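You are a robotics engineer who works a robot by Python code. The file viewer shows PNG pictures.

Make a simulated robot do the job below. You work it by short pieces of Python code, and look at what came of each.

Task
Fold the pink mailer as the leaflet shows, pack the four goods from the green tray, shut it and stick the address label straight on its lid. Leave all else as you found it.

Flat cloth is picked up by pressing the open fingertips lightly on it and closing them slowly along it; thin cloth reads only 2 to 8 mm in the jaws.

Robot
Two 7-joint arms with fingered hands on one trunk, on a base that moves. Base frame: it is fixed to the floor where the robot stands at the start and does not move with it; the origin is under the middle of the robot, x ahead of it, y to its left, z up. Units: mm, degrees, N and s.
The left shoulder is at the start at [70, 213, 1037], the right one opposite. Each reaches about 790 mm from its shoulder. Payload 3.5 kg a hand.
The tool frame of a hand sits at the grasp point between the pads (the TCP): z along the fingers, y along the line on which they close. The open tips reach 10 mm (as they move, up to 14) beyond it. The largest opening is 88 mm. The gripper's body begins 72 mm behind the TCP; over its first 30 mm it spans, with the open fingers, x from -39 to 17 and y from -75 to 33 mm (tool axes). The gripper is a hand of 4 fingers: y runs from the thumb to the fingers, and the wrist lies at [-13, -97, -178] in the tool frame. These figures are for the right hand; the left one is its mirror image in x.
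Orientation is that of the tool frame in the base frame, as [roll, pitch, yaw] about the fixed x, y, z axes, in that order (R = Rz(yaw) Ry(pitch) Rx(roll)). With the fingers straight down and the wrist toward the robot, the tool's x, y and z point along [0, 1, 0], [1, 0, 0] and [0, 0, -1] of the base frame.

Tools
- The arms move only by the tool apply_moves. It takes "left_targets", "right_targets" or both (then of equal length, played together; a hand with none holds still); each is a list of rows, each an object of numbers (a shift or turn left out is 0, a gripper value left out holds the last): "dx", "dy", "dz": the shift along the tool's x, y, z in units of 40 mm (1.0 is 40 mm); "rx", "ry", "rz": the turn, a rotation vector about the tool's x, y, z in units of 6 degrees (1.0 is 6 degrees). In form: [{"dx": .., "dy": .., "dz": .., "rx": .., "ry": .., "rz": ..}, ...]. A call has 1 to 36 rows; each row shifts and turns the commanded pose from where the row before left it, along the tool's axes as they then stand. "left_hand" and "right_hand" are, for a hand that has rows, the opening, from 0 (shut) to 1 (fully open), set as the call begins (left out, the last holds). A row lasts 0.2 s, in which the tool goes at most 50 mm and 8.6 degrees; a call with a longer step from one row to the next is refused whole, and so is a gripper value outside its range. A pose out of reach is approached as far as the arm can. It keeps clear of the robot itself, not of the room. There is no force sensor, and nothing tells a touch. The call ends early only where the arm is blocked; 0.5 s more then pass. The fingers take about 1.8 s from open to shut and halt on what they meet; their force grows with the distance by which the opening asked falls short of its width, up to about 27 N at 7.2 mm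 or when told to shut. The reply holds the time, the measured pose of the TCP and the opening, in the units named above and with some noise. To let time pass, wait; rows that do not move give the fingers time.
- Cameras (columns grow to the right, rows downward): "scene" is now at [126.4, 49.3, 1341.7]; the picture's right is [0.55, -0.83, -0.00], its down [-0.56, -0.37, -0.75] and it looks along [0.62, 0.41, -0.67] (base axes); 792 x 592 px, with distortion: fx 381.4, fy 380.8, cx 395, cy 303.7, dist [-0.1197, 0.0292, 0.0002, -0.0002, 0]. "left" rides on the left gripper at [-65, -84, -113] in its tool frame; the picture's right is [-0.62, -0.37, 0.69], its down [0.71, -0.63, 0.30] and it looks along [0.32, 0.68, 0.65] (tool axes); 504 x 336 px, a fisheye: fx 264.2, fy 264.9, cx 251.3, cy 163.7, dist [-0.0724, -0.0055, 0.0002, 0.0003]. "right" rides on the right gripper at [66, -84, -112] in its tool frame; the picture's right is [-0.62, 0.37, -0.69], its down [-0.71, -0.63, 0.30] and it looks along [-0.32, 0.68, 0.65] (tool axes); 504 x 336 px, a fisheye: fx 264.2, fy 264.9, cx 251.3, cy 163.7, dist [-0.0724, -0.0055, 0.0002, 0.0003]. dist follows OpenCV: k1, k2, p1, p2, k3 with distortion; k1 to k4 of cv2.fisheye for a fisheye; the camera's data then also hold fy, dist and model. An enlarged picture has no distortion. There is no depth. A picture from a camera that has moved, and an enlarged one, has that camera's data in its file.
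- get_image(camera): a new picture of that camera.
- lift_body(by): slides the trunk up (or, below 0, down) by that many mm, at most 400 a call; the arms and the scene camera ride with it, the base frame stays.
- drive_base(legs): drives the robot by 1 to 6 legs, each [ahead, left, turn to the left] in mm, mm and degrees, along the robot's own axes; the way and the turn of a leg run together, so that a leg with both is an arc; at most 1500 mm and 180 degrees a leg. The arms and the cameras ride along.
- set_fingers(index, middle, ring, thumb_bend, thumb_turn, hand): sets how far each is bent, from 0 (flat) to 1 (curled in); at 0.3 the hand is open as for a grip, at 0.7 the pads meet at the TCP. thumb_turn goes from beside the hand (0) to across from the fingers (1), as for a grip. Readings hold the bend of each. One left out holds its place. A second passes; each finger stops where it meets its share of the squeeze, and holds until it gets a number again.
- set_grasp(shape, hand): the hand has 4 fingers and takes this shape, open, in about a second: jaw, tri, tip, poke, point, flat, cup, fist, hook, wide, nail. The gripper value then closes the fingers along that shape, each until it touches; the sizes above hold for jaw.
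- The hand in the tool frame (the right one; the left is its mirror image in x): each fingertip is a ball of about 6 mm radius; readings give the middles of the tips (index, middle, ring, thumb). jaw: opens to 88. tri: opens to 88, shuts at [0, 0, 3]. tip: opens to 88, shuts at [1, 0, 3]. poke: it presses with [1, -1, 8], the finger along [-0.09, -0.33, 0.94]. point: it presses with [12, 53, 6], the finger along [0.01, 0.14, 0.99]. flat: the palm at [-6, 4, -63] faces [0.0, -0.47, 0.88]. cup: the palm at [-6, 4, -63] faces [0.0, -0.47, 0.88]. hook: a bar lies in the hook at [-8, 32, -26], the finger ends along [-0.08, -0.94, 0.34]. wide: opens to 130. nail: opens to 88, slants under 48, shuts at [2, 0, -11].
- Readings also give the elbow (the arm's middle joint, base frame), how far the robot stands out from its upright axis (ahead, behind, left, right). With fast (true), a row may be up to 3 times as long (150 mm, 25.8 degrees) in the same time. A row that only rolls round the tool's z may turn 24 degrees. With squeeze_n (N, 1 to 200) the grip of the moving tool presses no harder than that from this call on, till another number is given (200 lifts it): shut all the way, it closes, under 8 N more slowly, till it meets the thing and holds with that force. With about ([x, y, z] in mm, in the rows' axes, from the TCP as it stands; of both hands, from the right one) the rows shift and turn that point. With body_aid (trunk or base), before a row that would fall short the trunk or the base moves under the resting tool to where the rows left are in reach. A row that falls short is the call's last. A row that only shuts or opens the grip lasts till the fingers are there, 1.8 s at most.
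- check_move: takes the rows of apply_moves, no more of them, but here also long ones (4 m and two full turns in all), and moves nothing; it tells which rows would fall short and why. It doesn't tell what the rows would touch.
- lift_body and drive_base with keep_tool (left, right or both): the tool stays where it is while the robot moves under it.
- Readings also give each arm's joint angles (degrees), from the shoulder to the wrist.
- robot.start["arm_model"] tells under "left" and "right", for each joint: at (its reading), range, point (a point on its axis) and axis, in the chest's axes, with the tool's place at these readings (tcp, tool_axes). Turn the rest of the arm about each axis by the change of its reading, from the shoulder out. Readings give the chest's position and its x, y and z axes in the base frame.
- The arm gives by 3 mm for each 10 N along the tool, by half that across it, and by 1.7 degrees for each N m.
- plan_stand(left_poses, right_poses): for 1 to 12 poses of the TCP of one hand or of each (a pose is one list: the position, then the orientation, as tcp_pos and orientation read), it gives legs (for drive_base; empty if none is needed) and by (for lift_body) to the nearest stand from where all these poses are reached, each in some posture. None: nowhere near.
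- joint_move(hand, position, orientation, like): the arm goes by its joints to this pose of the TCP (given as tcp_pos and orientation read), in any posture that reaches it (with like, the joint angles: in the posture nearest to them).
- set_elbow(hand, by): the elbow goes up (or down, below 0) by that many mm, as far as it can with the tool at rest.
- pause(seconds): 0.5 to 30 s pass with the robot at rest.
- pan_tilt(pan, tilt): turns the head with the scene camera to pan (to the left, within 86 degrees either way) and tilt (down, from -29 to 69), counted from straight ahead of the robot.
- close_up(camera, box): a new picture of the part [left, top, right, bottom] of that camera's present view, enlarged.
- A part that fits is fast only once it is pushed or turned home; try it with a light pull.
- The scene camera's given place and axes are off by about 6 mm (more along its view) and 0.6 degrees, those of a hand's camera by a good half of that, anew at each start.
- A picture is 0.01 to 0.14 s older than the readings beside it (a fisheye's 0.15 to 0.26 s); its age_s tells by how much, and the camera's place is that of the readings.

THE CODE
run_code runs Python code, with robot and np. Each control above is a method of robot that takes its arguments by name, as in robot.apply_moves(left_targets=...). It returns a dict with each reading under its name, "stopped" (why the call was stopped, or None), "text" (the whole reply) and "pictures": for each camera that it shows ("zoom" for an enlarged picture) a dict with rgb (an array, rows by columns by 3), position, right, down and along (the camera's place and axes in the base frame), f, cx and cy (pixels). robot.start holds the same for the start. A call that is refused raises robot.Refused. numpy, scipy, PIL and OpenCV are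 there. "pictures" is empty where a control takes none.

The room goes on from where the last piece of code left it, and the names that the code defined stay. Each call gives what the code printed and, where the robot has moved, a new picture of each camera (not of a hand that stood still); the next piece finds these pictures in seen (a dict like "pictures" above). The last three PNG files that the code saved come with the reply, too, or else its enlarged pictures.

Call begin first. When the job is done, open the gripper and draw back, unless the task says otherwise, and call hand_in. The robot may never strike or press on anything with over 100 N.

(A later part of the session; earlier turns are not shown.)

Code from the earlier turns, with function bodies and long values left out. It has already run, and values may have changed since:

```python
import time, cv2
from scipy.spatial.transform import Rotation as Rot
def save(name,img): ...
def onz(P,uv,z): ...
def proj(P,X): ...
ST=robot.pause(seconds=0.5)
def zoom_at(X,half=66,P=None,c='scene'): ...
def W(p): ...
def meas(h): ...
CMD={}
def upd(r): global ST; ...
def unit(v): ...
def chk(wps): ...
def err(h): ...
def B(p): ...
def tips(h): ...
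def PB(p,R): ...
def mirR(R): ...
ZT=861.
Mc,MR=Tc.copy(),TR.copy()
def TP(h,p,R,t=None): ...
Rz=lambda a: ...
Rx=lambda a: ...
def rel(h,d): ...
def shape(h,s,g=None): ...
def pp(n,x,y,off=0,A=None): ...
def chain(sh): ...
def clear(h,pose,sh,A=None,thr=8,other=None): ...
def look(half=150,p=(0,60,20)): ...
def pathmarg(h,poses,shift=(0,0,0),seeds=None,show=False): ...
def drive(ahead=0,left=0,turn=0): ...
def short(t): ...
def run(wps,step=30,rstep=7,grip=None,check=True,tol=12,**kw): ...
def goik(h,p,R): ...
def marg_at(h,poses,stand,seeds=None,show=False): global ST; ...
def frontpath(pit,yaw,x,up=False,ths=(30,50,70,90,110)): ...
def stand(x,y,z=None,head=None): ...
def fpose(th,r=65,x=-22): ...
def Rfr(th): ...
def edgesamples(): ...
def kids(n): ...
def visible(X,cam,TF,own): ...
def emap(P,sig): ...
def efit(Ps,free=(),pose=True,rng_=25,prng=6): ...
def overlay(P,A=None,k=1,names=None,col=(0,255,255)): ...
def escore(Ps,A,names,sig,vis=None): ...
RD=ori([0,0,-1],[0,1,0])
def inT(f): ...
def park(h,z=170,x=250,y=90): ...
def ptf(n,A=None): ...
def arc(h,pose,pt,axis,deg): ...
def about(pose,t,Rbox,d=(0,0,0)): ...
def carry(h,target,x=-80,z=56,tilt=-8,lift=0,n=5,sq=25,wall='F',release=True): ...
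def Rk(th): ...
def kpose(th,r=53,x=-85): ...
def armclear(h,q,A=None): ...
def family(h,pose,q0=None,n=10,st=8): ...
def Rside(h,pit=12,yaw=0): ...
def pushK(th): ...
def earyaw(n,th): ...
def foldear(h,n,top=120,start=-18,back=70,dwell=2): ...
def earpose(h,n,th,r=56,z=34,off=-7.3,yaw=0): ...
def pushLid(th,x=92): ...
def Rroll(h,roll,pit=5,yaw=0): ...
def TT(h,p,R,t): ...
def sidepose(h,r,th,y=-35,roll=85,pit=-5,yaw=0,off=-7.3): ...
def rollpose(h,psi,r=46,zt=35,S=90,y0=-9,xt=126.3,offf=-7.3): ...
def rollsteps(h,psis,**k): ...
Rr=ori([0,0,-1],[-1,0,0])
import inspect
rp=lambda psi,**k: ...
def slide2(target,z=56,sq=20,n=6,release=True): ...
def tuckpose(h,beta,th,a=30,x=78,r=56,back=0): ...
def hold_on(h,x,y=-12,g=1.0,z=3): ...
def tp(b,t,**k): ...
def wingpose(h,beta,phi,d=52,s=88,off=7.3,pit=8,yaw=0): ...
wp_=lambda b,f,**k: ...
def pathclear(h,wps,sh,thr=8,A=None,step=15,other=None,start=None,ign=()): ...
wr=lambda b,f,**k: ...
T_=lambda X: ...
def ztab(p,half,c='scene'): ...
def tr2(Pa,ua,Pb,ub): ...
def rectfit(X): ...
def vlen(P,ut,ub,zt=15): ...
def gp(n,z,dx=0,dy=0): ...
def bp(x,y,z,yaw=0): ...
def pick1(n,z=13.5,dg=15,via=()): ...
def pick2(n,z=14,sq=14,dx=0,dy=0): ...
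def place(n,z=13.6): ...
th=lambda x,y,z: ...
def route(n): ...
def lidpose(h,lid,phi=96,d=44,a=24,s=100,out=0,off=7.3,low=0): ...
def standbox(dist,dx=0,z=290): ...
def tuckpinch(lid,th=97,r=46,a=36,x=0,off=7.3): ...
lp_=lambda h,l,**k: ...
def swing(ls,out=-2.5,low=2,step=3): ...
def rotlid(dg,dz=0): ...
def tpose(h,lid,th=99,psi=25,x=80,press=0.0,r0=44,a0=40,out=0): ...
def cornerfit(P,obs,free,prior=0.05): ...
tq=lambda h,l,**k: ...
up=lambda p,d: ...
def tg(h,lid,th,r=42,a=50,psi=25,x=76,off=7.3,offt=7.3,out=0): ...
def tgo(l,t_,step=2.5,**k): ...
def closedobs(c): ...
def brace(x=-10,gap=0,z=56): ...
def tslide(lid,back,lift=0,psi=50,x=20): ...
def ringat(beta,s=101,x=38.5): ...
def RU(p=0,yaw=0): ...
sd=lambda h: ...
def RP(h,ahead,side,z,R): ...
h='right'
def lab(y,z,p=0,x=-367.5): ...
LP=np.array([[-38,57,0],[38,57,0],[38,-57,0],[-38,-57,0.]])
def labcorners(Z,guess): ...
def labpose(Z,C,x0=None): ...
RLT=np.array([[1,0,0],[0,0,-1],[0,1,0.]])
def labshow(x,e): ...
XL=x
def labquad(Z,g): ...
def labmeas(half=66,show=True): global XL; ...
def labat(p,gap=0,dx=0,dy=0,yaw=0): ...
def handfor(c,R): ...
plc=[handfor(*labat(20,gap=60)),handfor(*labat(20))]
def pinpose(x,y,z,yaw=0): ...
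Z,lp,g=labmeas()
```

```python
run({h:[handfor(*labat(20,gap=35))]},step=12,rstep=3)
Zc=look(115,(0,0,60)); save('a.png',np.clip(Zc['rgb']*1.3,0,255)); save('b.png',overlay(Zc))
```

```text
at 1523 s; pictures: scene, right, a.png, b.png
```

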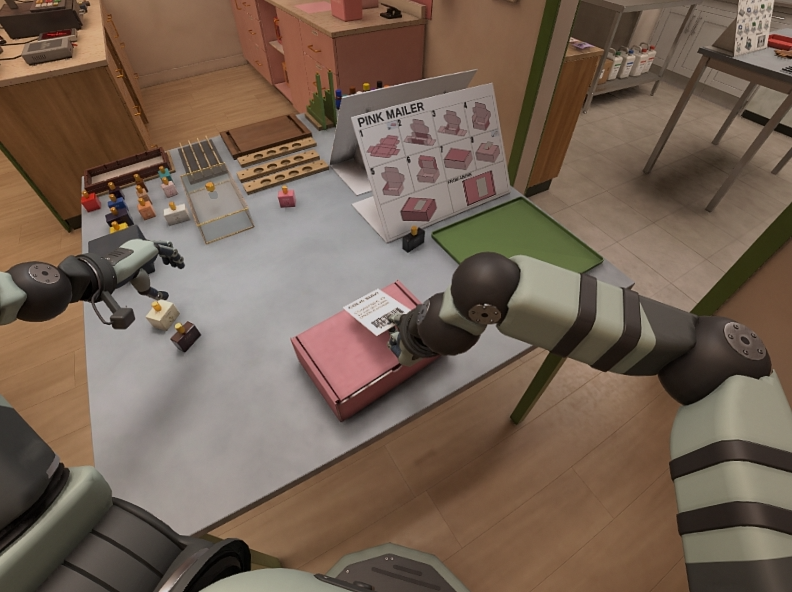

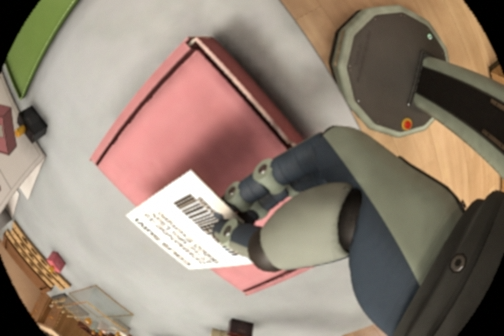

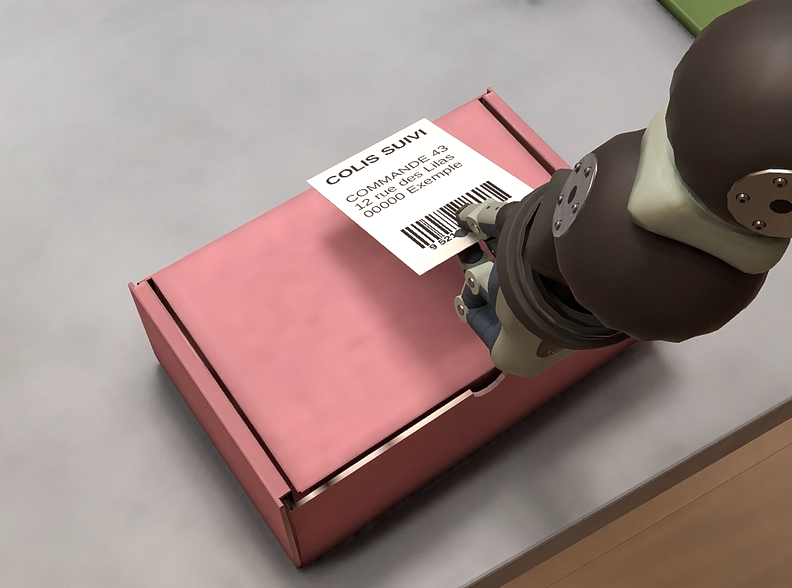

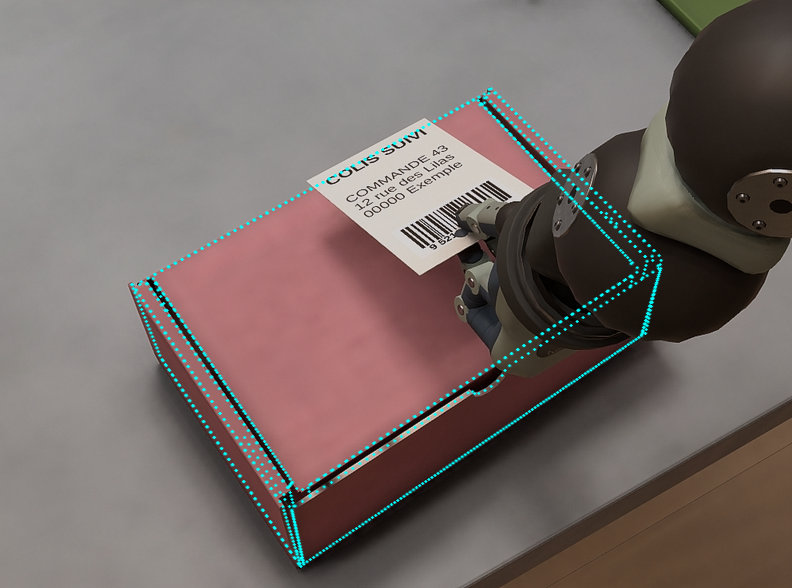

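```python
def labcorners2(Z,guess,rng=((0.05,0.35,0.65,0.95),(0.05,0.3,0.3,0.7),(0.68,0.8,0.8,0.96),(0.05,0.5,0.5,0.95)),w=6):
    G=np.ascontiguousarray(Z['rgb']).min(2).astype(np.float32); g=np.array(guess,float); c=g.mean(0); L=[]
    for i in range(4):
        a,b=g[i],g[(i+1)%4]; d=unit(b-a); nn=np.array([d[1],-d[0]]); nn*=np.sign(nn@((a+b)/2-c)); pts=[]
        for s in np.r_[np.linspace(rng[i][0],rng[i][1],15),np.linspace(rng[i][2],rng[i][3],15)]:
            o=np.arange(-w,w+.01,0.25); q=(a+s*(b-a))+o[:,None]*nn
            v=cv2.remap(G,q[:,0:1].astype(np.float32),q[:,1:2].astype(np.float32),cv2.INTER_LINEAR)[:,0]; gr=v[:-4]-v[4:]; k=gr.argmax()
            if gr[k]>6: pts.append(q[k+2])
        vx,vy,x0,y0=cv2.fitLine(np.array(pts,np.float32),cv2.DIST_L1,0,0.01,0.01).ravel(); L.append(np.cross([x0,y0,1],[x0+vx*100,y0+vy*100,1]))
    C=[np.cross(L[i-1],L[i]) for i in range(4)]; return np.array([p[:2]/p[2] for p in C])
def labmeas(half=66):
    global XL
    Pm,Rm=meas('right'); R=Rm@Rot.from_rotvec(XL[3:]).as_matrix()@RLT; c=Pm+Rm@XL[:3]
    Z=zoom_at(c,half); g0=proj(Z,c+LP@R.T); g=labquad(Z,g0); d=g-g0; g[2]=g0[2]+d[1]+d[3]-d[0]
    for it in range(2): g=labcorners2(Z,g)
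    x,lp,e=labpose(Z,g,XL)
    if e<2.5: XL=x
    labshow(x,e); Rb=MR.T@lp[1]; C=B(lp[0]+LP@lp[1].T)
    print('  far corners',C[0].round(1),C[1].round(1),'yaw far edge %.2f long axis %.2f'%(np.degrees(np.arctan2(Rb[1,0],Rb[0,0])),np.degrees(np.arctan2(-Rb[0,1],Rb[1,1]))),'pitch %.1f'%np.degrees(np.arcsin(-Rb[2,1])))
    return Z,lp,g
shape('left','poke'); print(ST['left_fingertips']); tpk=np.array(ST['left_fingertips'][0])
def pinpose(x,y,z,yaw=-25): return TP('left',[x,y,z],Rz(yaw)@mirR(Rr),tpk)
lw=[pinpose(-120,110,170),pinpose(-20,85,135)]
print(pathclear('left',lw,'poke',15,other=('right',handfor(*labat(20)),'shut')),clear('left',pinpose(20,45,88),'poke',thr=15,other=('right',handfor(*labat(20)),'shut')),short(chk({'left':lw+[pinpose(20,45,86)]})))
run({'left':lw},step=25)
Z,lp,g=labmeas(); I=Z['rgb'].copy(); cv2.polylines(I,[g.round().astype(np.int32)],True,(0,255,255),1); save('a.png',I)
```

```text
[[-0.7, 2.6, 3.2], [7.1, -2.6, -33.2], [21.1, -6.0, -40.8], [-9.3, 1.4, -31.3]]
{} {'Lid': ('idxtip', 5.5)} every row is in reach
t 1528 centre in tool [13.3 26.1 93.7] rot [ -7.5   2.4 -22.6] pinch on label [ -0.9 -93.9  16.6] res 23.2
  far corners [ 7.6 80.9 49.6] [77.8 87.  77.9] yaw far edge 4.91 long axis -7.53 pitch 28.2
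at 1528 s; pictures: scene, left, a.png
```

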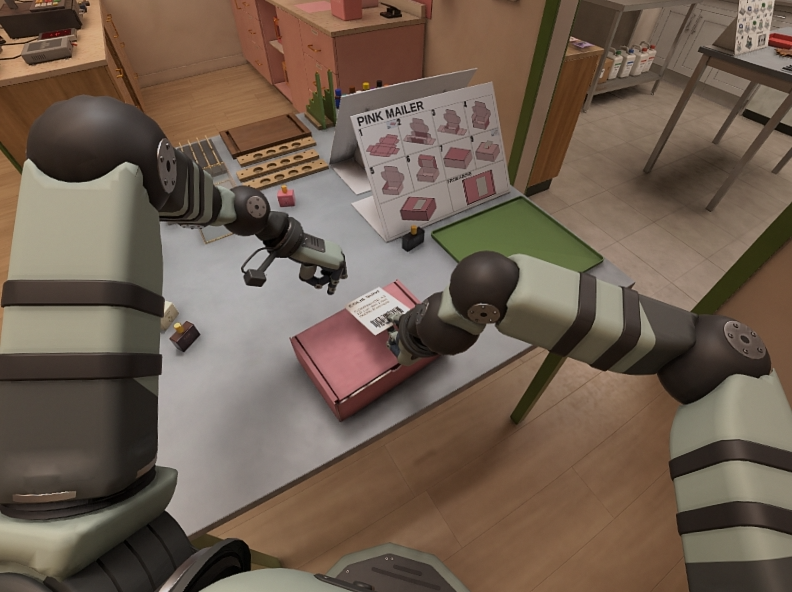

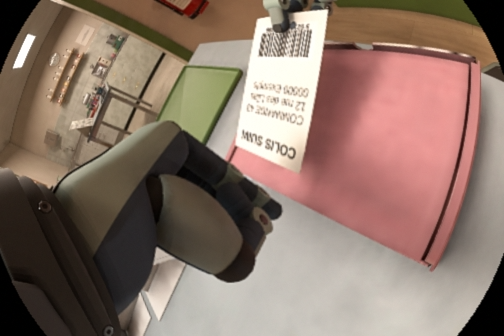

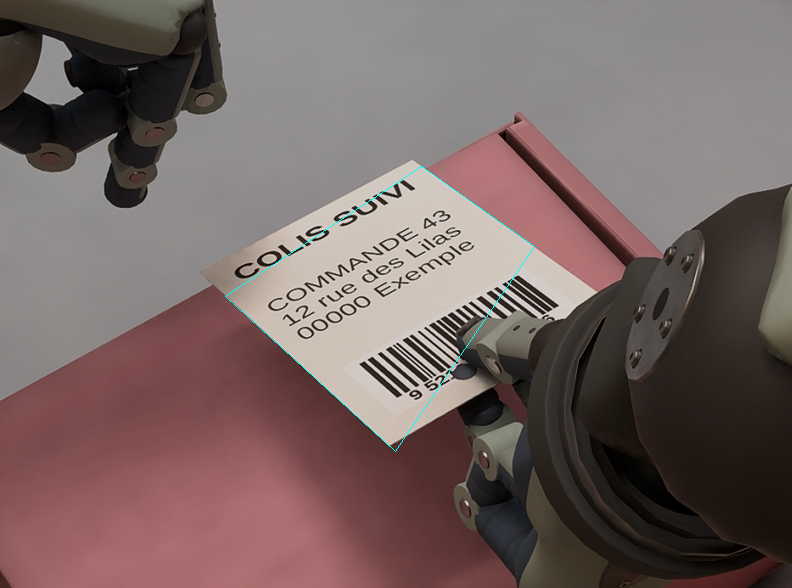

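```python
RNG=((0.04,0.96),(0.04,0.75),(0.66,0.96),(0.04,0.96))
def labcorners3(Z,guess,rng=RNG,w=5):
    G=cv2.GaussianBlur(np.ascontiguousarray(Z['rgb']).astype(np.float32),(0,0),0.7); g=np.array(guess,float); c=g.mean(0); L=[]
    for i in range(4):
        a,b=g[i],g[(i+1)%4]; d=unit(b-a); nn=np.array([d[1],-d[0]]); pts=[]
        for s in np.linspace(*rng[i],36):
            o=np.arange(-w,w+.01,0.25); q=(a+s*(b-a))+o[:,None]*nn
            v=cv2.remap(G,q[:,0:1].astype(np.float32),q[:,1:2].astype(np.float32),cv2.INTER_LINEAR)[:,0]; gr=np.linalg.norm(v[:-6]-v[6:],axis=1); k=gr.argmax()
            if gr[k]>10: pts.append(q[k+3])
        vx,vy,x0,y0=cv2.fitLine(np.array(pts,np.float32),cv2.DIST_L1,0,0.01,0.01).ravel(); L.append(np.cross([x0,y0,1],[x0+vx*100,y0+vy*100,1]))
    C=[np.cross(L[i-1],L[i]) for i in range(4)]; return np.array([p[:2]/p[2] for p in C])
def labsearch(Z,rng=RNG):
    Pm,Rm=meas('right'); I=Z['rgb'].astype(np.float32); Gm=cv2.GaussianBlur(np.clip(I[...,2]*2-I[...,0]*0.9,0,None),(0,0),2.0)
    Gm=cv2.dilate(np.clip(I[...,2]*2-I[...,0]*0.9,0,None),np.ones((1,1))); Gm=cv2.GaussianBlur(Gm,(0,0),2.0)
    S=np.vstack([LP[i]+np.linspace(*rng[i],16)[:,None]*(LP[(i+1)%4]-LP[i]) for i in range(4)]); N=np.repeat([[0,1,0],[1,0,0],[0,-1,0],[-1,0,0]],16,0)*1.0
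    def sc(v):
        R=Rot.from_rotvec(np.radians(v[:3])).as_matrix()@RLT; c=np.array([v[3],0,3])+R@np.array([0,v[4],0])
        X=Pm+(c+np.vstack([S-N*1.0,S+N*1.0])@R.T)@Rm.T; uv=proj(Z,X).astype(np.float32); a=cv2.remap(Gm,uv[:,:1],uv[:,1:],cv2.INTER_LINEAR)[:,0]
        return np.clip(a[:64]-a[64:],-15,40).sum(),c
    best=max(((sc([p,y,r,0,d])[0],[p,y,r,0,d]) for y in np.arange(-10,8,1.) for p in (-1,1,3) for r in (-5,-2,1,4) for d in (43.5,45)),key=lambda a:a[0]); s,v=best; v=np.array(v,float)
    for st in (1,0.5,0.25):
        for rep in range(8):
            imp=False
            for i in range(5):
                for sg in (1,-1):
                    u=v.copy(); u[i]+=sg*st; q=sc(u)[0]
                    if q>s: s,v,imp=q,u,True
            if not imp: break
    c=sc(v)[1]; R=Rot.from_rotvec(np.radians(v[:3])).as_matrix()@RLT
    return proj(Z,Pm+(c+LP@R.T)@Rm.T)
def labmeas(half=66,rng=RNG):
    global XL
    Pm,Rm=meas('right'); Z=zoom_at(Pm+Rm@np.array([0,0,47]),half); g=labsearch(Z,rng)
    for it in range(2): g=labcorners3(Z,g,rng)
    x,lp,e=labpose(Z,g,XL)
    if e<2.5: XL=x
    labshow(x,e); Rb=MR.T@lp[1]; C=B(lp[0]+LP@lp[1].T)
    print('  far corners',C[0].round(1),C[1].round(1),'yaw far edge %.2f long axis %.2f'%(np.degrees(np.arctan2(Rb[1,0],Rb[0,0])),np.degrees(np.arctan2(-Rb[0,1],Rb[1,1]))),'pitch %.1f'%np.degrees(np.arcsin(-Rb[2,1])))
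    I=Z['rgb'].copy(); cv2.polylines(I,[g.round().astype(np.int32)],True,(0,255,255),1); save('a.png',I)
    return Z,lp,g
Z,lp,g=labmeas()
```

```text
t 1528 centre in tool [-0.6 -1.6 47.7] rot [ 1.7 -1.  -1. ] pinch on label [ -0.2 -44.8  -0.2] res 0.3
  far corners [-16.   56.9 113.1] [ 60.   54.7 114.5] yaw far edge -1.64 long axis -2.02 pitch 19.7
at 1528 s; pictures: a.png
```

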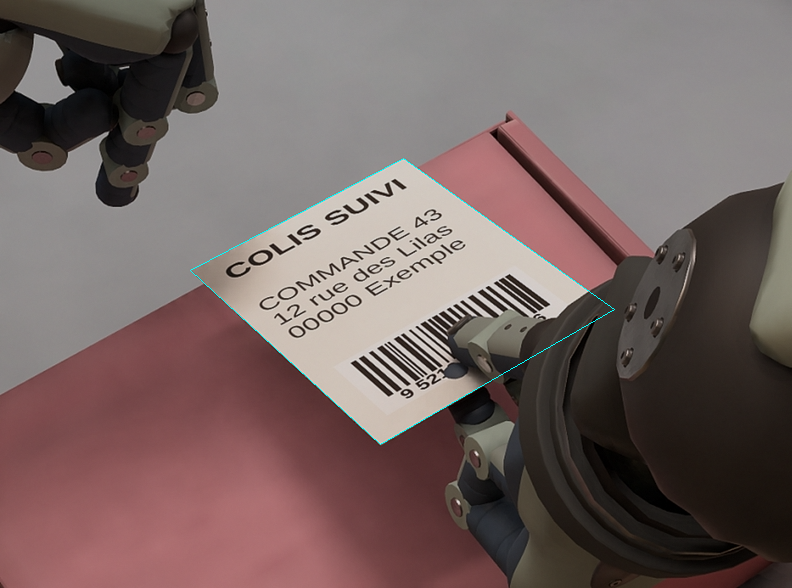

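```python
def edgeline(Z,a,b,z,w=6,n=40):
    "measure a box-frame edge a->b on the level z"
    G=cv2.GaussianBlur(np.ascontiguousarray(Z['rgb']).astype(np.float32),(0,0),0.7); ua,ub=proj(Z,W(np.array([a,b],float))); d=unit(ub-ua); nn=np.array([d[1],-d[0]]); pts=[]
    for s in np.linspace(0,1,n):
        o=np.arange(-w,w+.01,0.25); q=(ua+s*(ub-ua))+o[:,None]*nn
        if not(5<q[:,0].min() and q[:,0].max()<786 and 5<q[:,1].min() and q[:,1].max()<582): continue
        v=cv2.remap(G,q[:,0:1].astype(np.float32),q[:,1:2].astype(np.float32),cv2.INTER_LINEAR)[:,0]; gr=np.linalg.norm(v[:-6]-v[6:],axis=1); pts.append(q[gr.argmax()+3])
    return B(onz(Z,np.array(pts),ZT+z))
X=np.vstack([edgeline(Z,(-70,76.7,78.5),(-20,76.7,78.5),78.5),edgeline(Z,(92,76.7,78.5),(104,76.7,78.5),78.5,n=12)]); k=np.polyfit(X[:,0],X[:,1],1); print('hinge line slope deg %.2f y0 %.1f'%(np.degrees(k[0]),k[1]),np.std(X[:,1]-np.polyval(k,X[:,0])))
def labgo(lp,tgt,step=3):
    c,R=tgt; Rw=MR@R; D=Rw@lp[1].T; p=W(c)+D@(CMD[h][0]-lp[0]); run({h:[(p,D@CMD[h][1])]},step=step,rstep=1.5)
labgo(lp,labat(20,gap=5),step=5); Z,lp,g=labmeas()
labgo(lp,labat(20,gap=3.5)); Z,lp,g=labmeas()
print(tips(h))
```

```text
hinge line slope deg -0.05 y0 75.7 0.04203963004609418
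t 1530 centre in tool [-1.9 -2.3 49.1] rot [ 1.7 -1.  -0.9] pinch on label [  1.  -46.2  -0.9] res 0.8
  far corners [-17.4  57.   82. ] [58.6 56.8 82.3] yaw far edge -0.09 long axis -0.18 pitch 20.1
t 1530 centre in tool [-1.2 -1.8 48.9] rot [ 1.8 -0.9 -0.5] pinch on label [  0.5 -46.   -0.3] res 0.4
  far corners [-18.4  54.9  83.5] [57.6 54.5 82.8] yaw far edge -0.26 long axis -0.07 pitch 19.8
[[ 27.2 -43.2 115. ]
 [ 12.1 -44.4 115.8]
 [ -1.8 -95.2 142.6]
 [ 19.7 -41.  123. ]]
at 1530 s; pictures: scene, right, a.png
```

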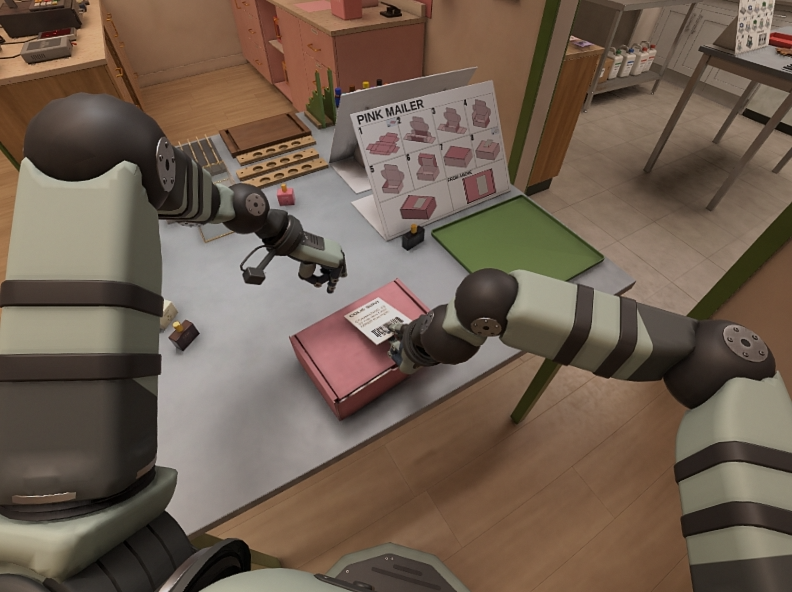

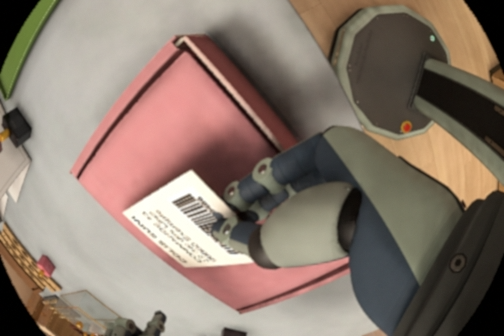

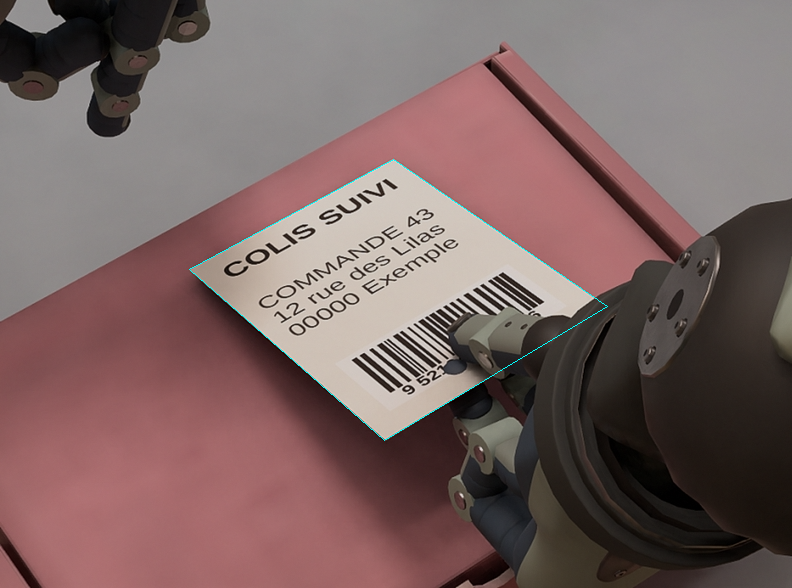

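```python
run({'left':[pinpose(18,56,112),pinpose(20,49,103)]},step=10); print(tips('left')[0],err('left')[0])
RNG2=((0.66,0.96),(0.04,0.75),(0.66,0.96),(0.04,0.96))
Z,lp,g=labmeas(rng=RNG2)
```

```text
[ 15.7  48.1 104.7] [-1.4 -0.8  0.6]
t 1533 centre in tool [-2.8 -1.5 49. ] rot [ 1.5 -2.6 -0.1] pinch on label [  0.7 -46.1  -0.3] res 0.4
  far corners [-21.8  53.7  83.5] [54.2 55.3 81.7] yaw far edge 1.23 long axis 1.74 pitch 20.1
at 1533 s; pictures: scene, left, a.png
```

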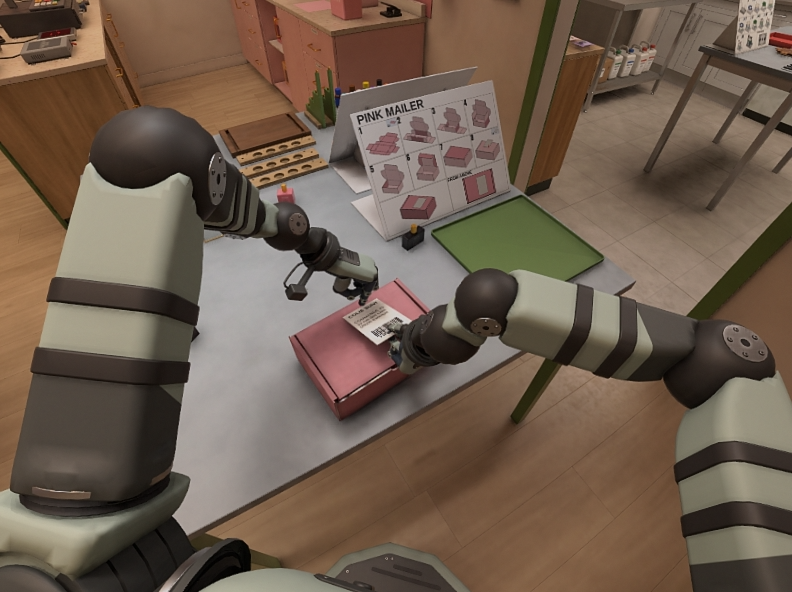

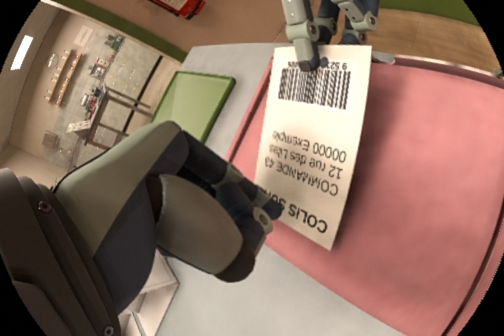

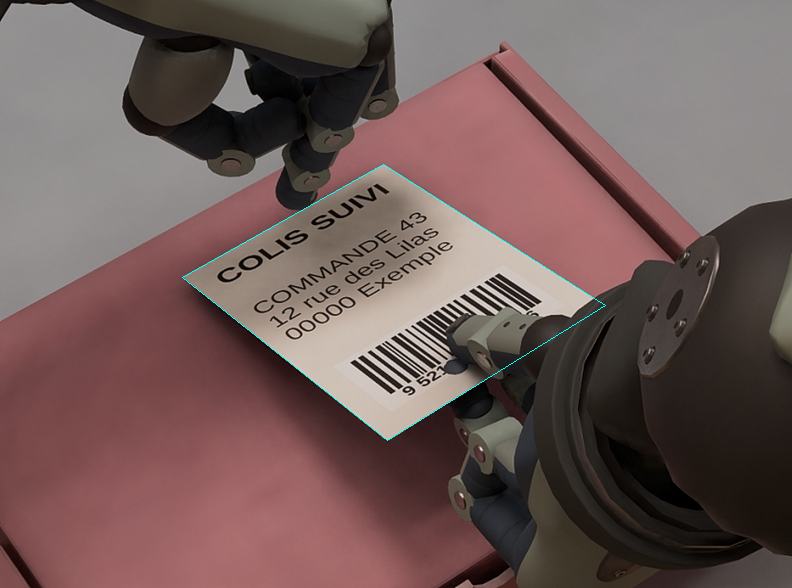

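```python
tpk=np.array(ST['left_fingertips'][0]); print(tpk)
def yawof(lp): Rb=MR.T@lp[1]; return (np.degrees(np.arctan2(Rb[1,0],Rb[0,0]))+np.degrees(np.arctan2(-Rb[0,1],Rb[1,1])))/2
run({'left':[pinpose(20.5,47,98)]},step=6)
ok=False
for it in range(4):
    labgo(lp,labat(20,gap=2.0)); Z,lp,g=labmeas(rng=RNG2)
    if abs(yawof(lp))<0.5 and abs(B(lp[0])[0]-20)<2: ok=True; break
if ok:
    c0=B(lp[0]+LP[:2]@lp[1].T); dz=c0[:,2].mean()-78.0; print('down by',dz)
    run({h:[rel(h,[0,0,-dz-0.3])],'left':[pinpose(20.5,47,93)]},step=3)
    Z,lp,g=labmeas(rng=RNG2); print(tips('left')[0])
    if abs(yawof(lp))<0.8:
        run({'left':[pinpose(20.5,46.5,86.5)]},step=2); print('pinned',tips('left')[0],err('left')[0])
        Z,lp,g=labmeas(rng=RNG2)
```

```text
[-2.   0.   2.1]
t 1534 centre in tool [-5.3 -7.5 42.4] rot [ 2.1 -4.9  1.7] pinch on label [  2.1 -40.   -5.9] res 5.1
  far corners [-24.6  52.2  90. ] [51.3 54.5 86.7] yaw far edge 1.70 long axis 2.58 pitch 19.3
t 1535 centre in tool [-2.2 -0.3 46.4] rot [-0.4 -3.1 -0.7] pinch on label [ -0.1 -43.4  -0.6] res 4.3
  far corners [-10.9  59.8  69.3] [65.1 58.8 72.4] yaw far edge -0.75 long axis -1.71 pitch 22.2
t 1536 centre in tool [-4.2 -0.9 49.3] rot [ 2.2 -4.6 -1.1] pinch on label [  0.4 -46.4   0.8] res 1.1
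  far corners [-19.9  57.2  81.1] [56.1 58.9 81.2] yaw far edge 1.28 long axis 1.28 pitch 17.6
t 1537 centre in tool [-6.  -5.  44.7] rot [ 2.9 -4.8  1.8] pinch on label [  2.5 -42.2  -2.7] res 2.6
  far corners [-20.7  54.6  89.9] [55.3 53.8 86.7] yaw far edge -0.64 long axis 0.18 pitch 19.1
at 1537 s; pictures: scene, right, left, a.png
```

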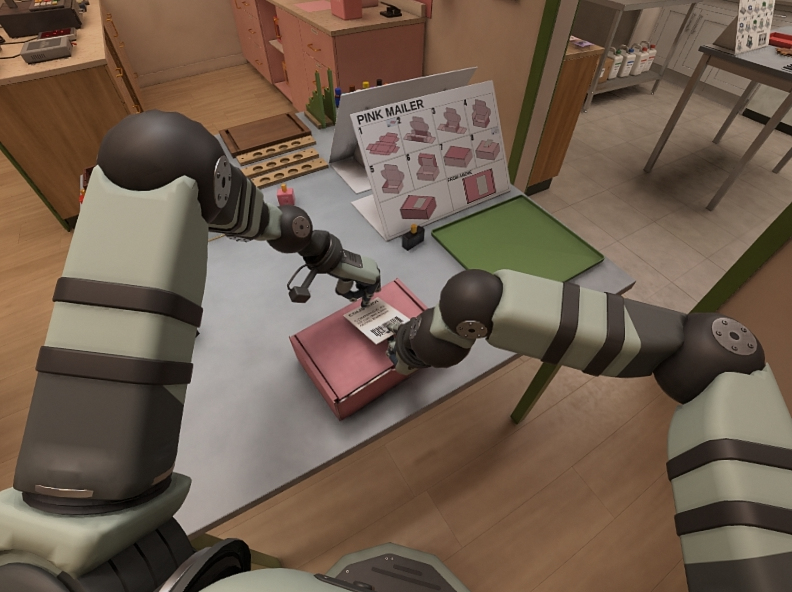

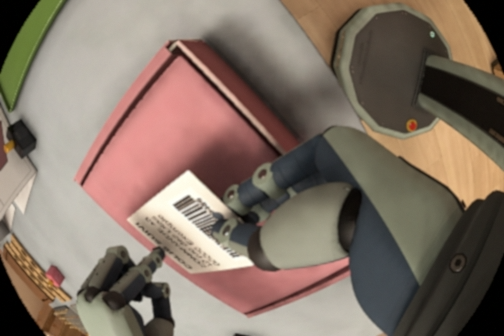

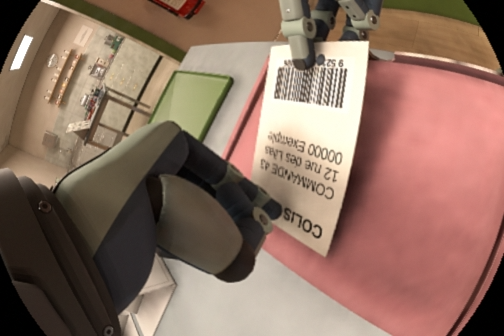

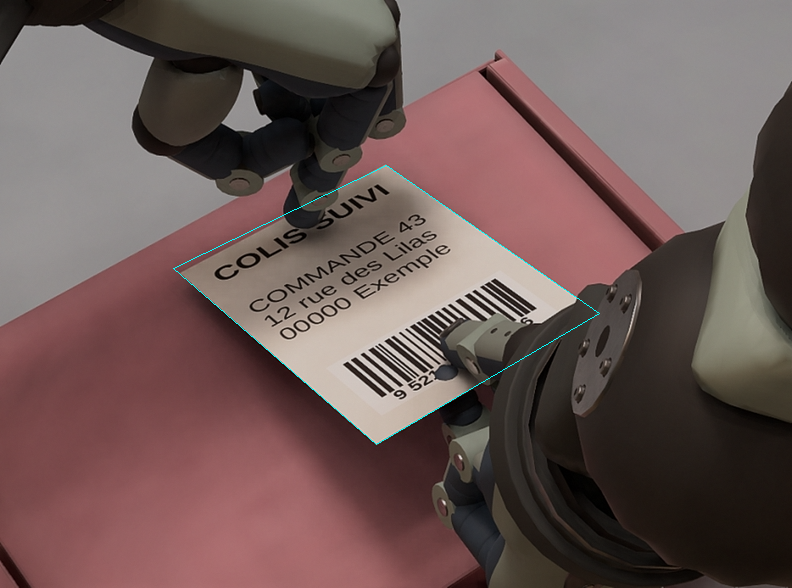

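```python
def samp(r,n):
    r=np.reshape(r,(-1,2)); L=r[:,1]-r[:,0]; u=np.linspace(0,L.sum()-1e-9,n); cs=np.r_[0,np.cumsum(L)]; k=np.searchsorted(cs,u,side='right')-1; return r[k,0]+u-cs[k]
src=inspect.getsource(labcorners3).replace('np.linspace(*rng[i],36)','samp(rng[i],36)'); exec(src)
src=inspect.getsource(labsearch).replace('np.linspace(*rng[i],16)','samp(rng[i],16)'); exec(src)
RNG2=((0.03,0.36,0.84,0.97),(0.04,0.75),(0.66,0.96),(0.04,0.96))
Z,lp,g=labmeas(rng=RNG2); print(tips('left')[0])
```

```text
t 1537 centre in tool [-4.8 -2.6 47.4] rot [ 2.6 -4.7  0.7] pinch on label [  1.2 -44.7  -0.5] res 0.5
  far corners [-19.2  55.9  85.5] [56.8 55.3 83.8] yaw far edge -0.44 long axis 0.01 pitch 19.5
[19.2 46.7 98.7]
at 1537 s; pictures: a.png
```

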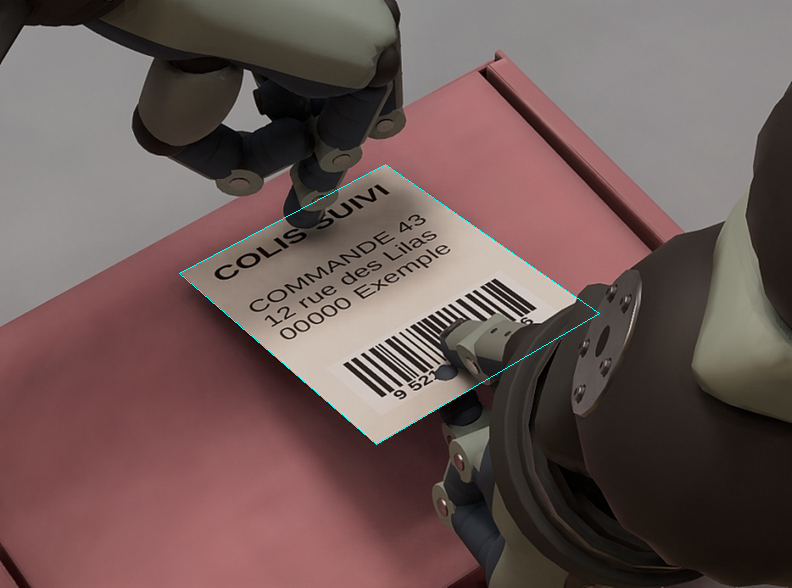

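```python
run({h:[rel(h,[1.0,0.6,-6.6])],'left':[pinpose(21,47,93.5)]},step=3)
Z,lp,g=labmeas(rng=RNG2); print(tips('left')[0]); e_=labpose(Z,g,XL)[2]
if abs(yawof(lp))<0.9 and e_<1.5:
    run({'left':[pinpose(21,46.5,86)]},step=2); print('pinned',tips('left')[0],err('left')[0])
    Z,lp,g=labmeas(rng=RNG2)
```

```text
t 1538 centre in tool [ 0.6  0.4 49.1] rot [-0.7  0.4 -4.7] pinch on label [ -0.3 -46.1  -0.2] res 1.7
  far corners [-8.2 56.2 66.6] [67.4 52.1 74. ] yaw far edge -3.14 long axis -5.48 pitch 22.8
[20.2 46.4 93.9]
at 1538 s; pictures: scene, right, left, a.png
```

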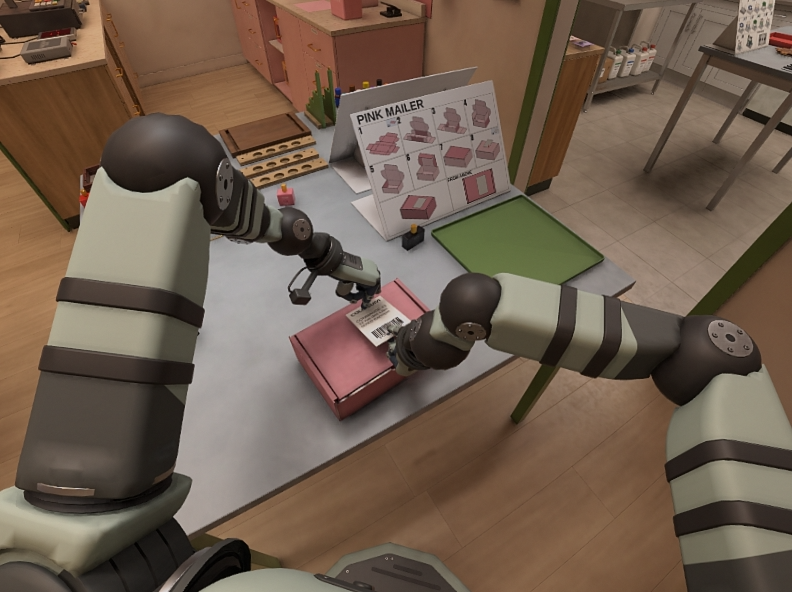

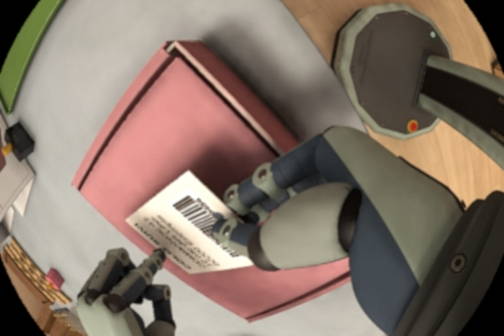

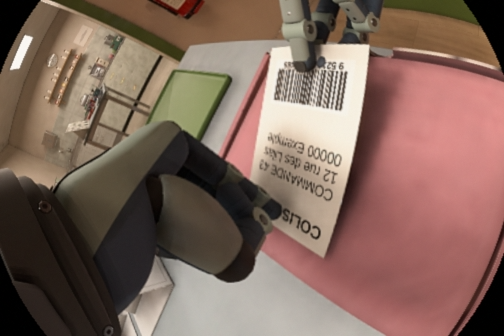

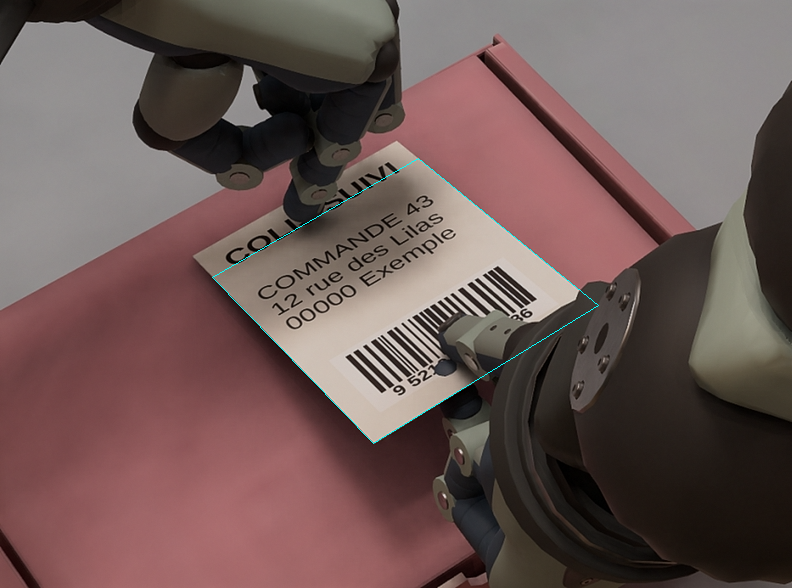

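```python
def labreport(Z,g,rng=RNG2):
    global XL
    for it in range(2): g=labcorners3(Z,g,rng,w=4)
    x,lp,e=labpose(Z,g,XL)
    if e<1.5: XL=x
    labshow(x,e); Rb=MR.T@lp[1]; C=B(lp[0]+LP@lp[1].T)
    print('  far corners',C[0].round(1),C[1].round(1),'yaw far edge %.2f long axis %.2f'%(np.degrees(np.arctan2(Rb[1,0],Rb[0,0])),np.degrees(np.arctan2(-Rb[0,1],Rb[1,1]))),'pitch %.1f'%np.degrees(np.arcsin(-Rb[2,1])))
    I=Z['rgb'].copy(); cv2.polylines(I,[g.round().astype(np.int32)],True,(0,255,255),1); save('a.png',I)
    return Z,lp,g,e
Z,lp,g,e=labreport(Z,[(192,257),(399,141),(598,305),(374,443)])
print(B(onz(Z,g[:2],ZT+78.4)))
```

```text
t 1538 centre in tool [-1.6 -4.5 49.4] rot [ 4.5 -1.9 -3.1] pinch on label [ -0.1 -46.7  -0.8] res 0.8
  far corners [-12.8  59.6  77.2] [63.1 57.2 81.6] yaw far edge -1.75 long axis -2.82 pitch 17.7
[[-13.2  58.8  78.4]
 [ 64.7  59.5  78.4]]
at 1538 s; pictures: a.png
```

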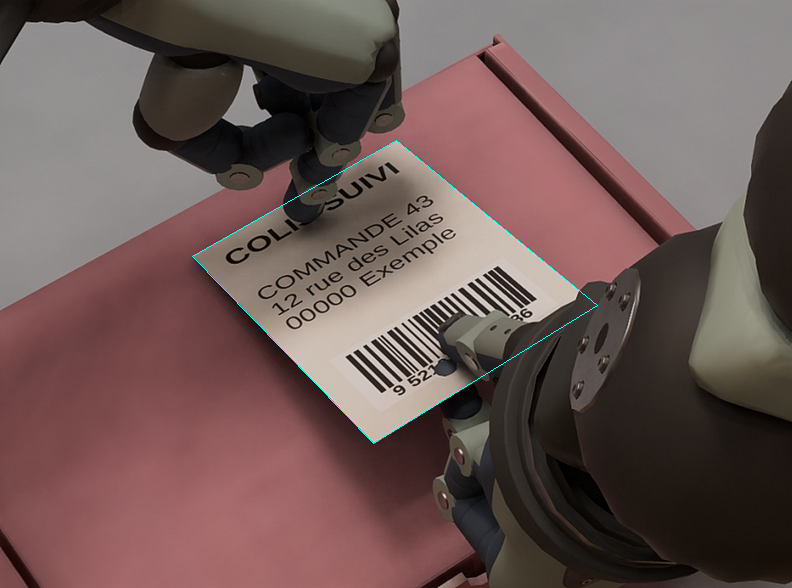

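```python
def pinkmap(Z):
    I=cv2.GaussianBlur(np.ascontiguousarray(Z['rgb']).astype(np.float32),(0,0),0.8); return 400*(I[...,0]-I[...,1])/(I[...,0]+I[...,1]+25)
def labsearch(Z,rng):
    Pm,Rm=meas('right'); Gm=-cv2.GaussianBlur(pinkmap(Z),(0,0),2.0)
    S=np.vstack([LP[i]+samp(rng[i],16)[:,None]*(LP[(i+1)%4]-LP[i]) for i in range(4)]); N=np.repeat([[0,1,0],[1,0,0],[0,-1,0],[-1,0,0]],16,0)*1.0
    def sc(v):
        R=Rot.from_rotvec(np.radians(v[:3])).as_matrix()@RLT; c=np.array([v[3],v[5],3])+R@np.array([0,v[4],0])
        X=Pm+(c+np.vstack([S-N*1.5,S+N*1.5])@R.T)@Rm.T; uv=proj(Z,X).astype(np.float32); a=cv2.remap(Gm,uv[:,:1],uv[:,1:],cv2.INTER_LINEAR)[:,0]
        return np.clip(a[:64]-a[64:],-10,50).sum(),c
    s,v=max(((sc([p,y,r,0,d,0])[0],[p,y,r,0,d,0]) for y in np.arange(-10,6,1.) for p in (-1,1,3,5,7) for r in (-4,-1,2) for d in (44.5,46.5)),key=lambda a:a[0]); v=np.array(v,float)
    for st in (1,0.5,0.25):
        for rep in range(8):
            imp=False
            for i in range(6):
                for sg in (1,-1):
                    u=v.copy(); u[i]+=sg*st; q=sc(u)[0]
                    if q>s: s,v,imp=q,u,True
            if not imp: break
    c=sc(v)[1]; R=Rot.from_rotvec(np.radians(v[:3])).as_matrix()@RLT
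    return proj(Z,Pm+(c+LP@R.T)@Rm.T)
def labmeas2():
    Pm,Rm=meas('right'); Z=zoom_at(Pm+Rm@np.array([0,0,47]),66); return labreport(Z,labsearch(Z,RNG2))
Z,lp,g,e=labmeas2()
pinned=False
for it in range(5):
    if e>1.5: break
    C=B(lp[0]+LP@lp[1].T); far=C[:2].mean(0); yw=yawof(lp)
    if abs(yw)<0.9 and abs(far[0]-20)<2.5 and abs(far[1]-56.3)<2.5 and far[2]<81.5:
        run({'left':[pinpose(far[0]+1,far[1]-9.5,86)]},step=4); pinned=True; print('pinned',tips('left')[0],err('left')[0]); Z,lp,g,e=labmeas2(); break
    D=MR@Rz(-yw)@MR.T; tgt=W([20,56.3,80.3]); p=tgt+D@(CMD[h][0]-W(far))
    run({h:[(p,D@CMD[h][1])]},step=4,rstep=2); Z,lp,g,e=labmeas2()
print(pinned)
```

```text
t 1538 centre in tool [-1.7 -4.9 48.7] rot [ 4.5 -1.9 -2.8] pinch on label [  0.1 -46.   -1.3] res 1.0
  far corners [-13.1  59.1  78.1] [62.8 56.7 82.2] yaw far edge -1.79 long axis -2.79 pitch 17.7
t 1539 centre in tool [-0.6 -4.7 49.2] rot [ 5.  -1.  -3.1] pinch on label [ -0.3 -46.4  -0.7] res 0.7
  far corners [-16.4  56.4  78.3] [59.5 55.8 83.3] yaw far edge -0.45 long axis -1.61 pitch 17.4
t 1540 centre in tool [-1.6 -5.5 48.9] rot [ 5.3 -0.9 -3.3] pinch on label [  0.7 -46.2  -1.3] res 1.0
  far corners [-16.9  56.3  77.5] [59.  57.  82.5] yaw far edge 0.50 long axis -0.65 pitch 17.0
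pinned [20.8 46.8 90. ] [ 0.8 -1.5  3.6]
t 1540 centre in tool [-2.8 -4.1 48.7] rot [ 3.4 -2.7  0.1] pinch on label [  0.7 -46.   -1.4] res 1.1
  far corners [-20.1  54.5  77.7] [55.8 56.  77.6] yaw far edge 1.17 long axis 1.19 pitch 18.8
True
at 1540 s; pictures: scene, right, left, a.png
```

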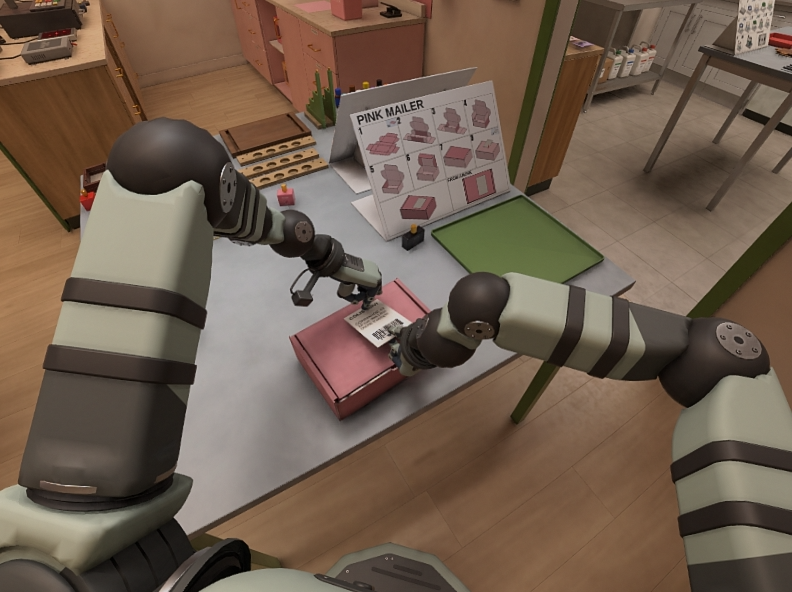

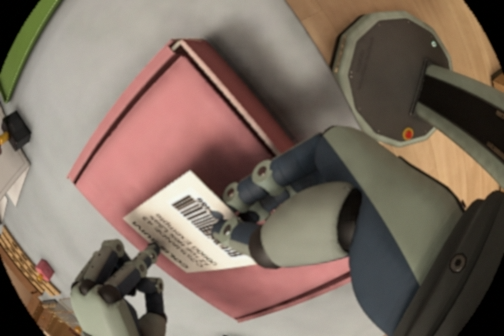

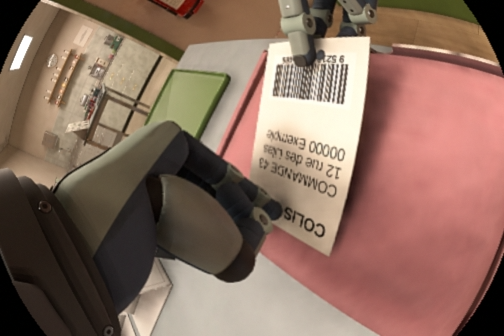

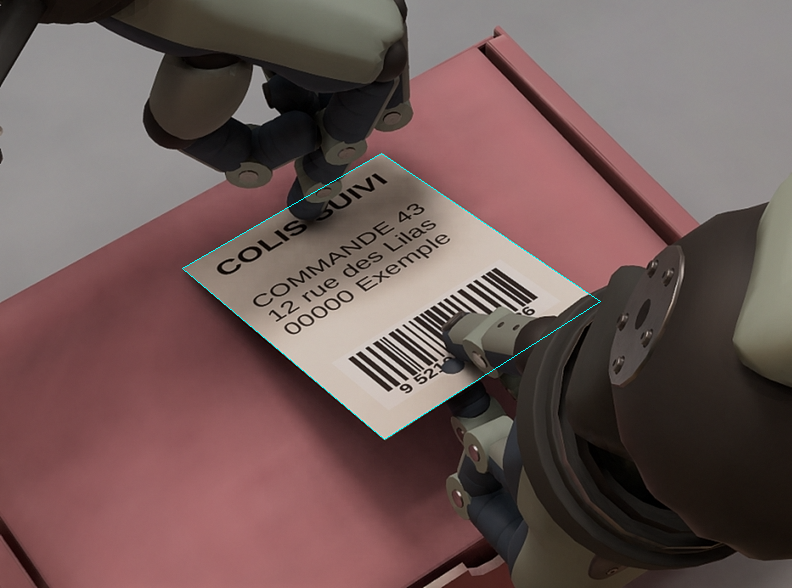

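```python
run({h:[rel(h,[-1.8,0,0])]},step=1); upd(robot.pause(seconds=0.5))
print(tips('left')[0],err('left')[0],ST['left_bend'],err(h)[0])
Z,lp,g,e=labmeas2(); print(B(onz(Z,g[:2],ZT+78.2)))
```

```text
[21.6 46.4 89.3] [ 0.6 -1.5  3.5] [0.72, 0.93, 0.95, 1.0, 1.0] [-0.5 -1.2 -2.5]
t 1542 centre in tool [-1.  -4.6 49.4] rot [ 3.9 -1.9  0.4] pinch on label [ -0.5 -46.6  -1.4] res 1.2
  far corners [-20.1  55.3  77. ] [55.9 55.6 76.9] yaw far edge 0.23 long axis 0.25 pitch 18.3
[[-20.6  54.4  78.2]
 [ 55.4  54.6  78.2]]
at 1542 s; pictures: scene, a.png
```

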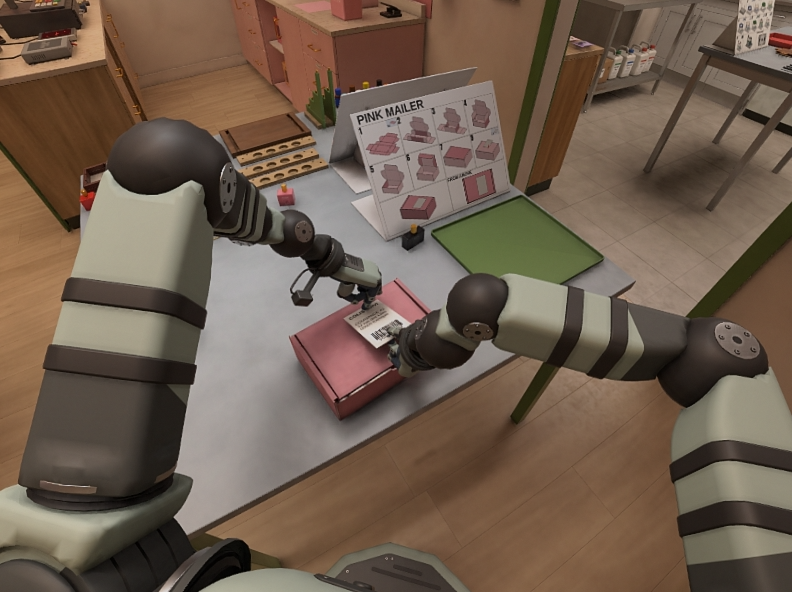

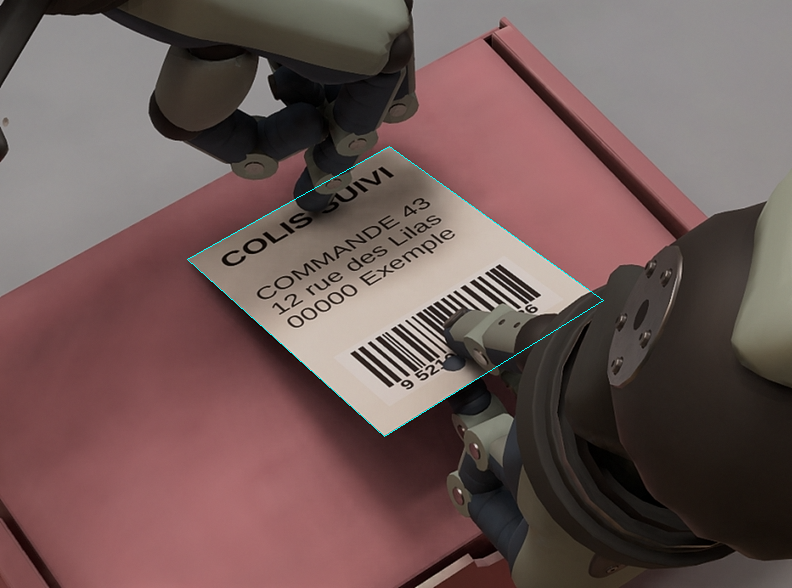

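```python
upd(robot.set_fingers(hand='right',thumb_bend=0.35))
print(tips(h),ST['right_bend'],tips('left')[0],err('left')[0])
Z=look(66,(20,0,90)); g2=labcorners3(Z,proj(Z,lp[0]+LP@lp[1].T),RNG2,w=8); print(B(onz(Z,g2[:2],ZT+78.2))); save('a.png',Z['rgb'])
```

```text
[[ 24.8 -43.2 107.3]
 [  8.4 -44.6 107.2]
 [ -5.8 -95.2 135.3]
 [ 12.1 -28.1 141.3]] [0.69, 0.71, 1.0, 0.32, 1.0] [20.2 48.5 89.7] [-0.8  0.7  3.9]
[[-20.3  54.   78.2]
 [ 55.7  54.5  78.2]]
at 1543 s; pictures: scene, right, a.png
```

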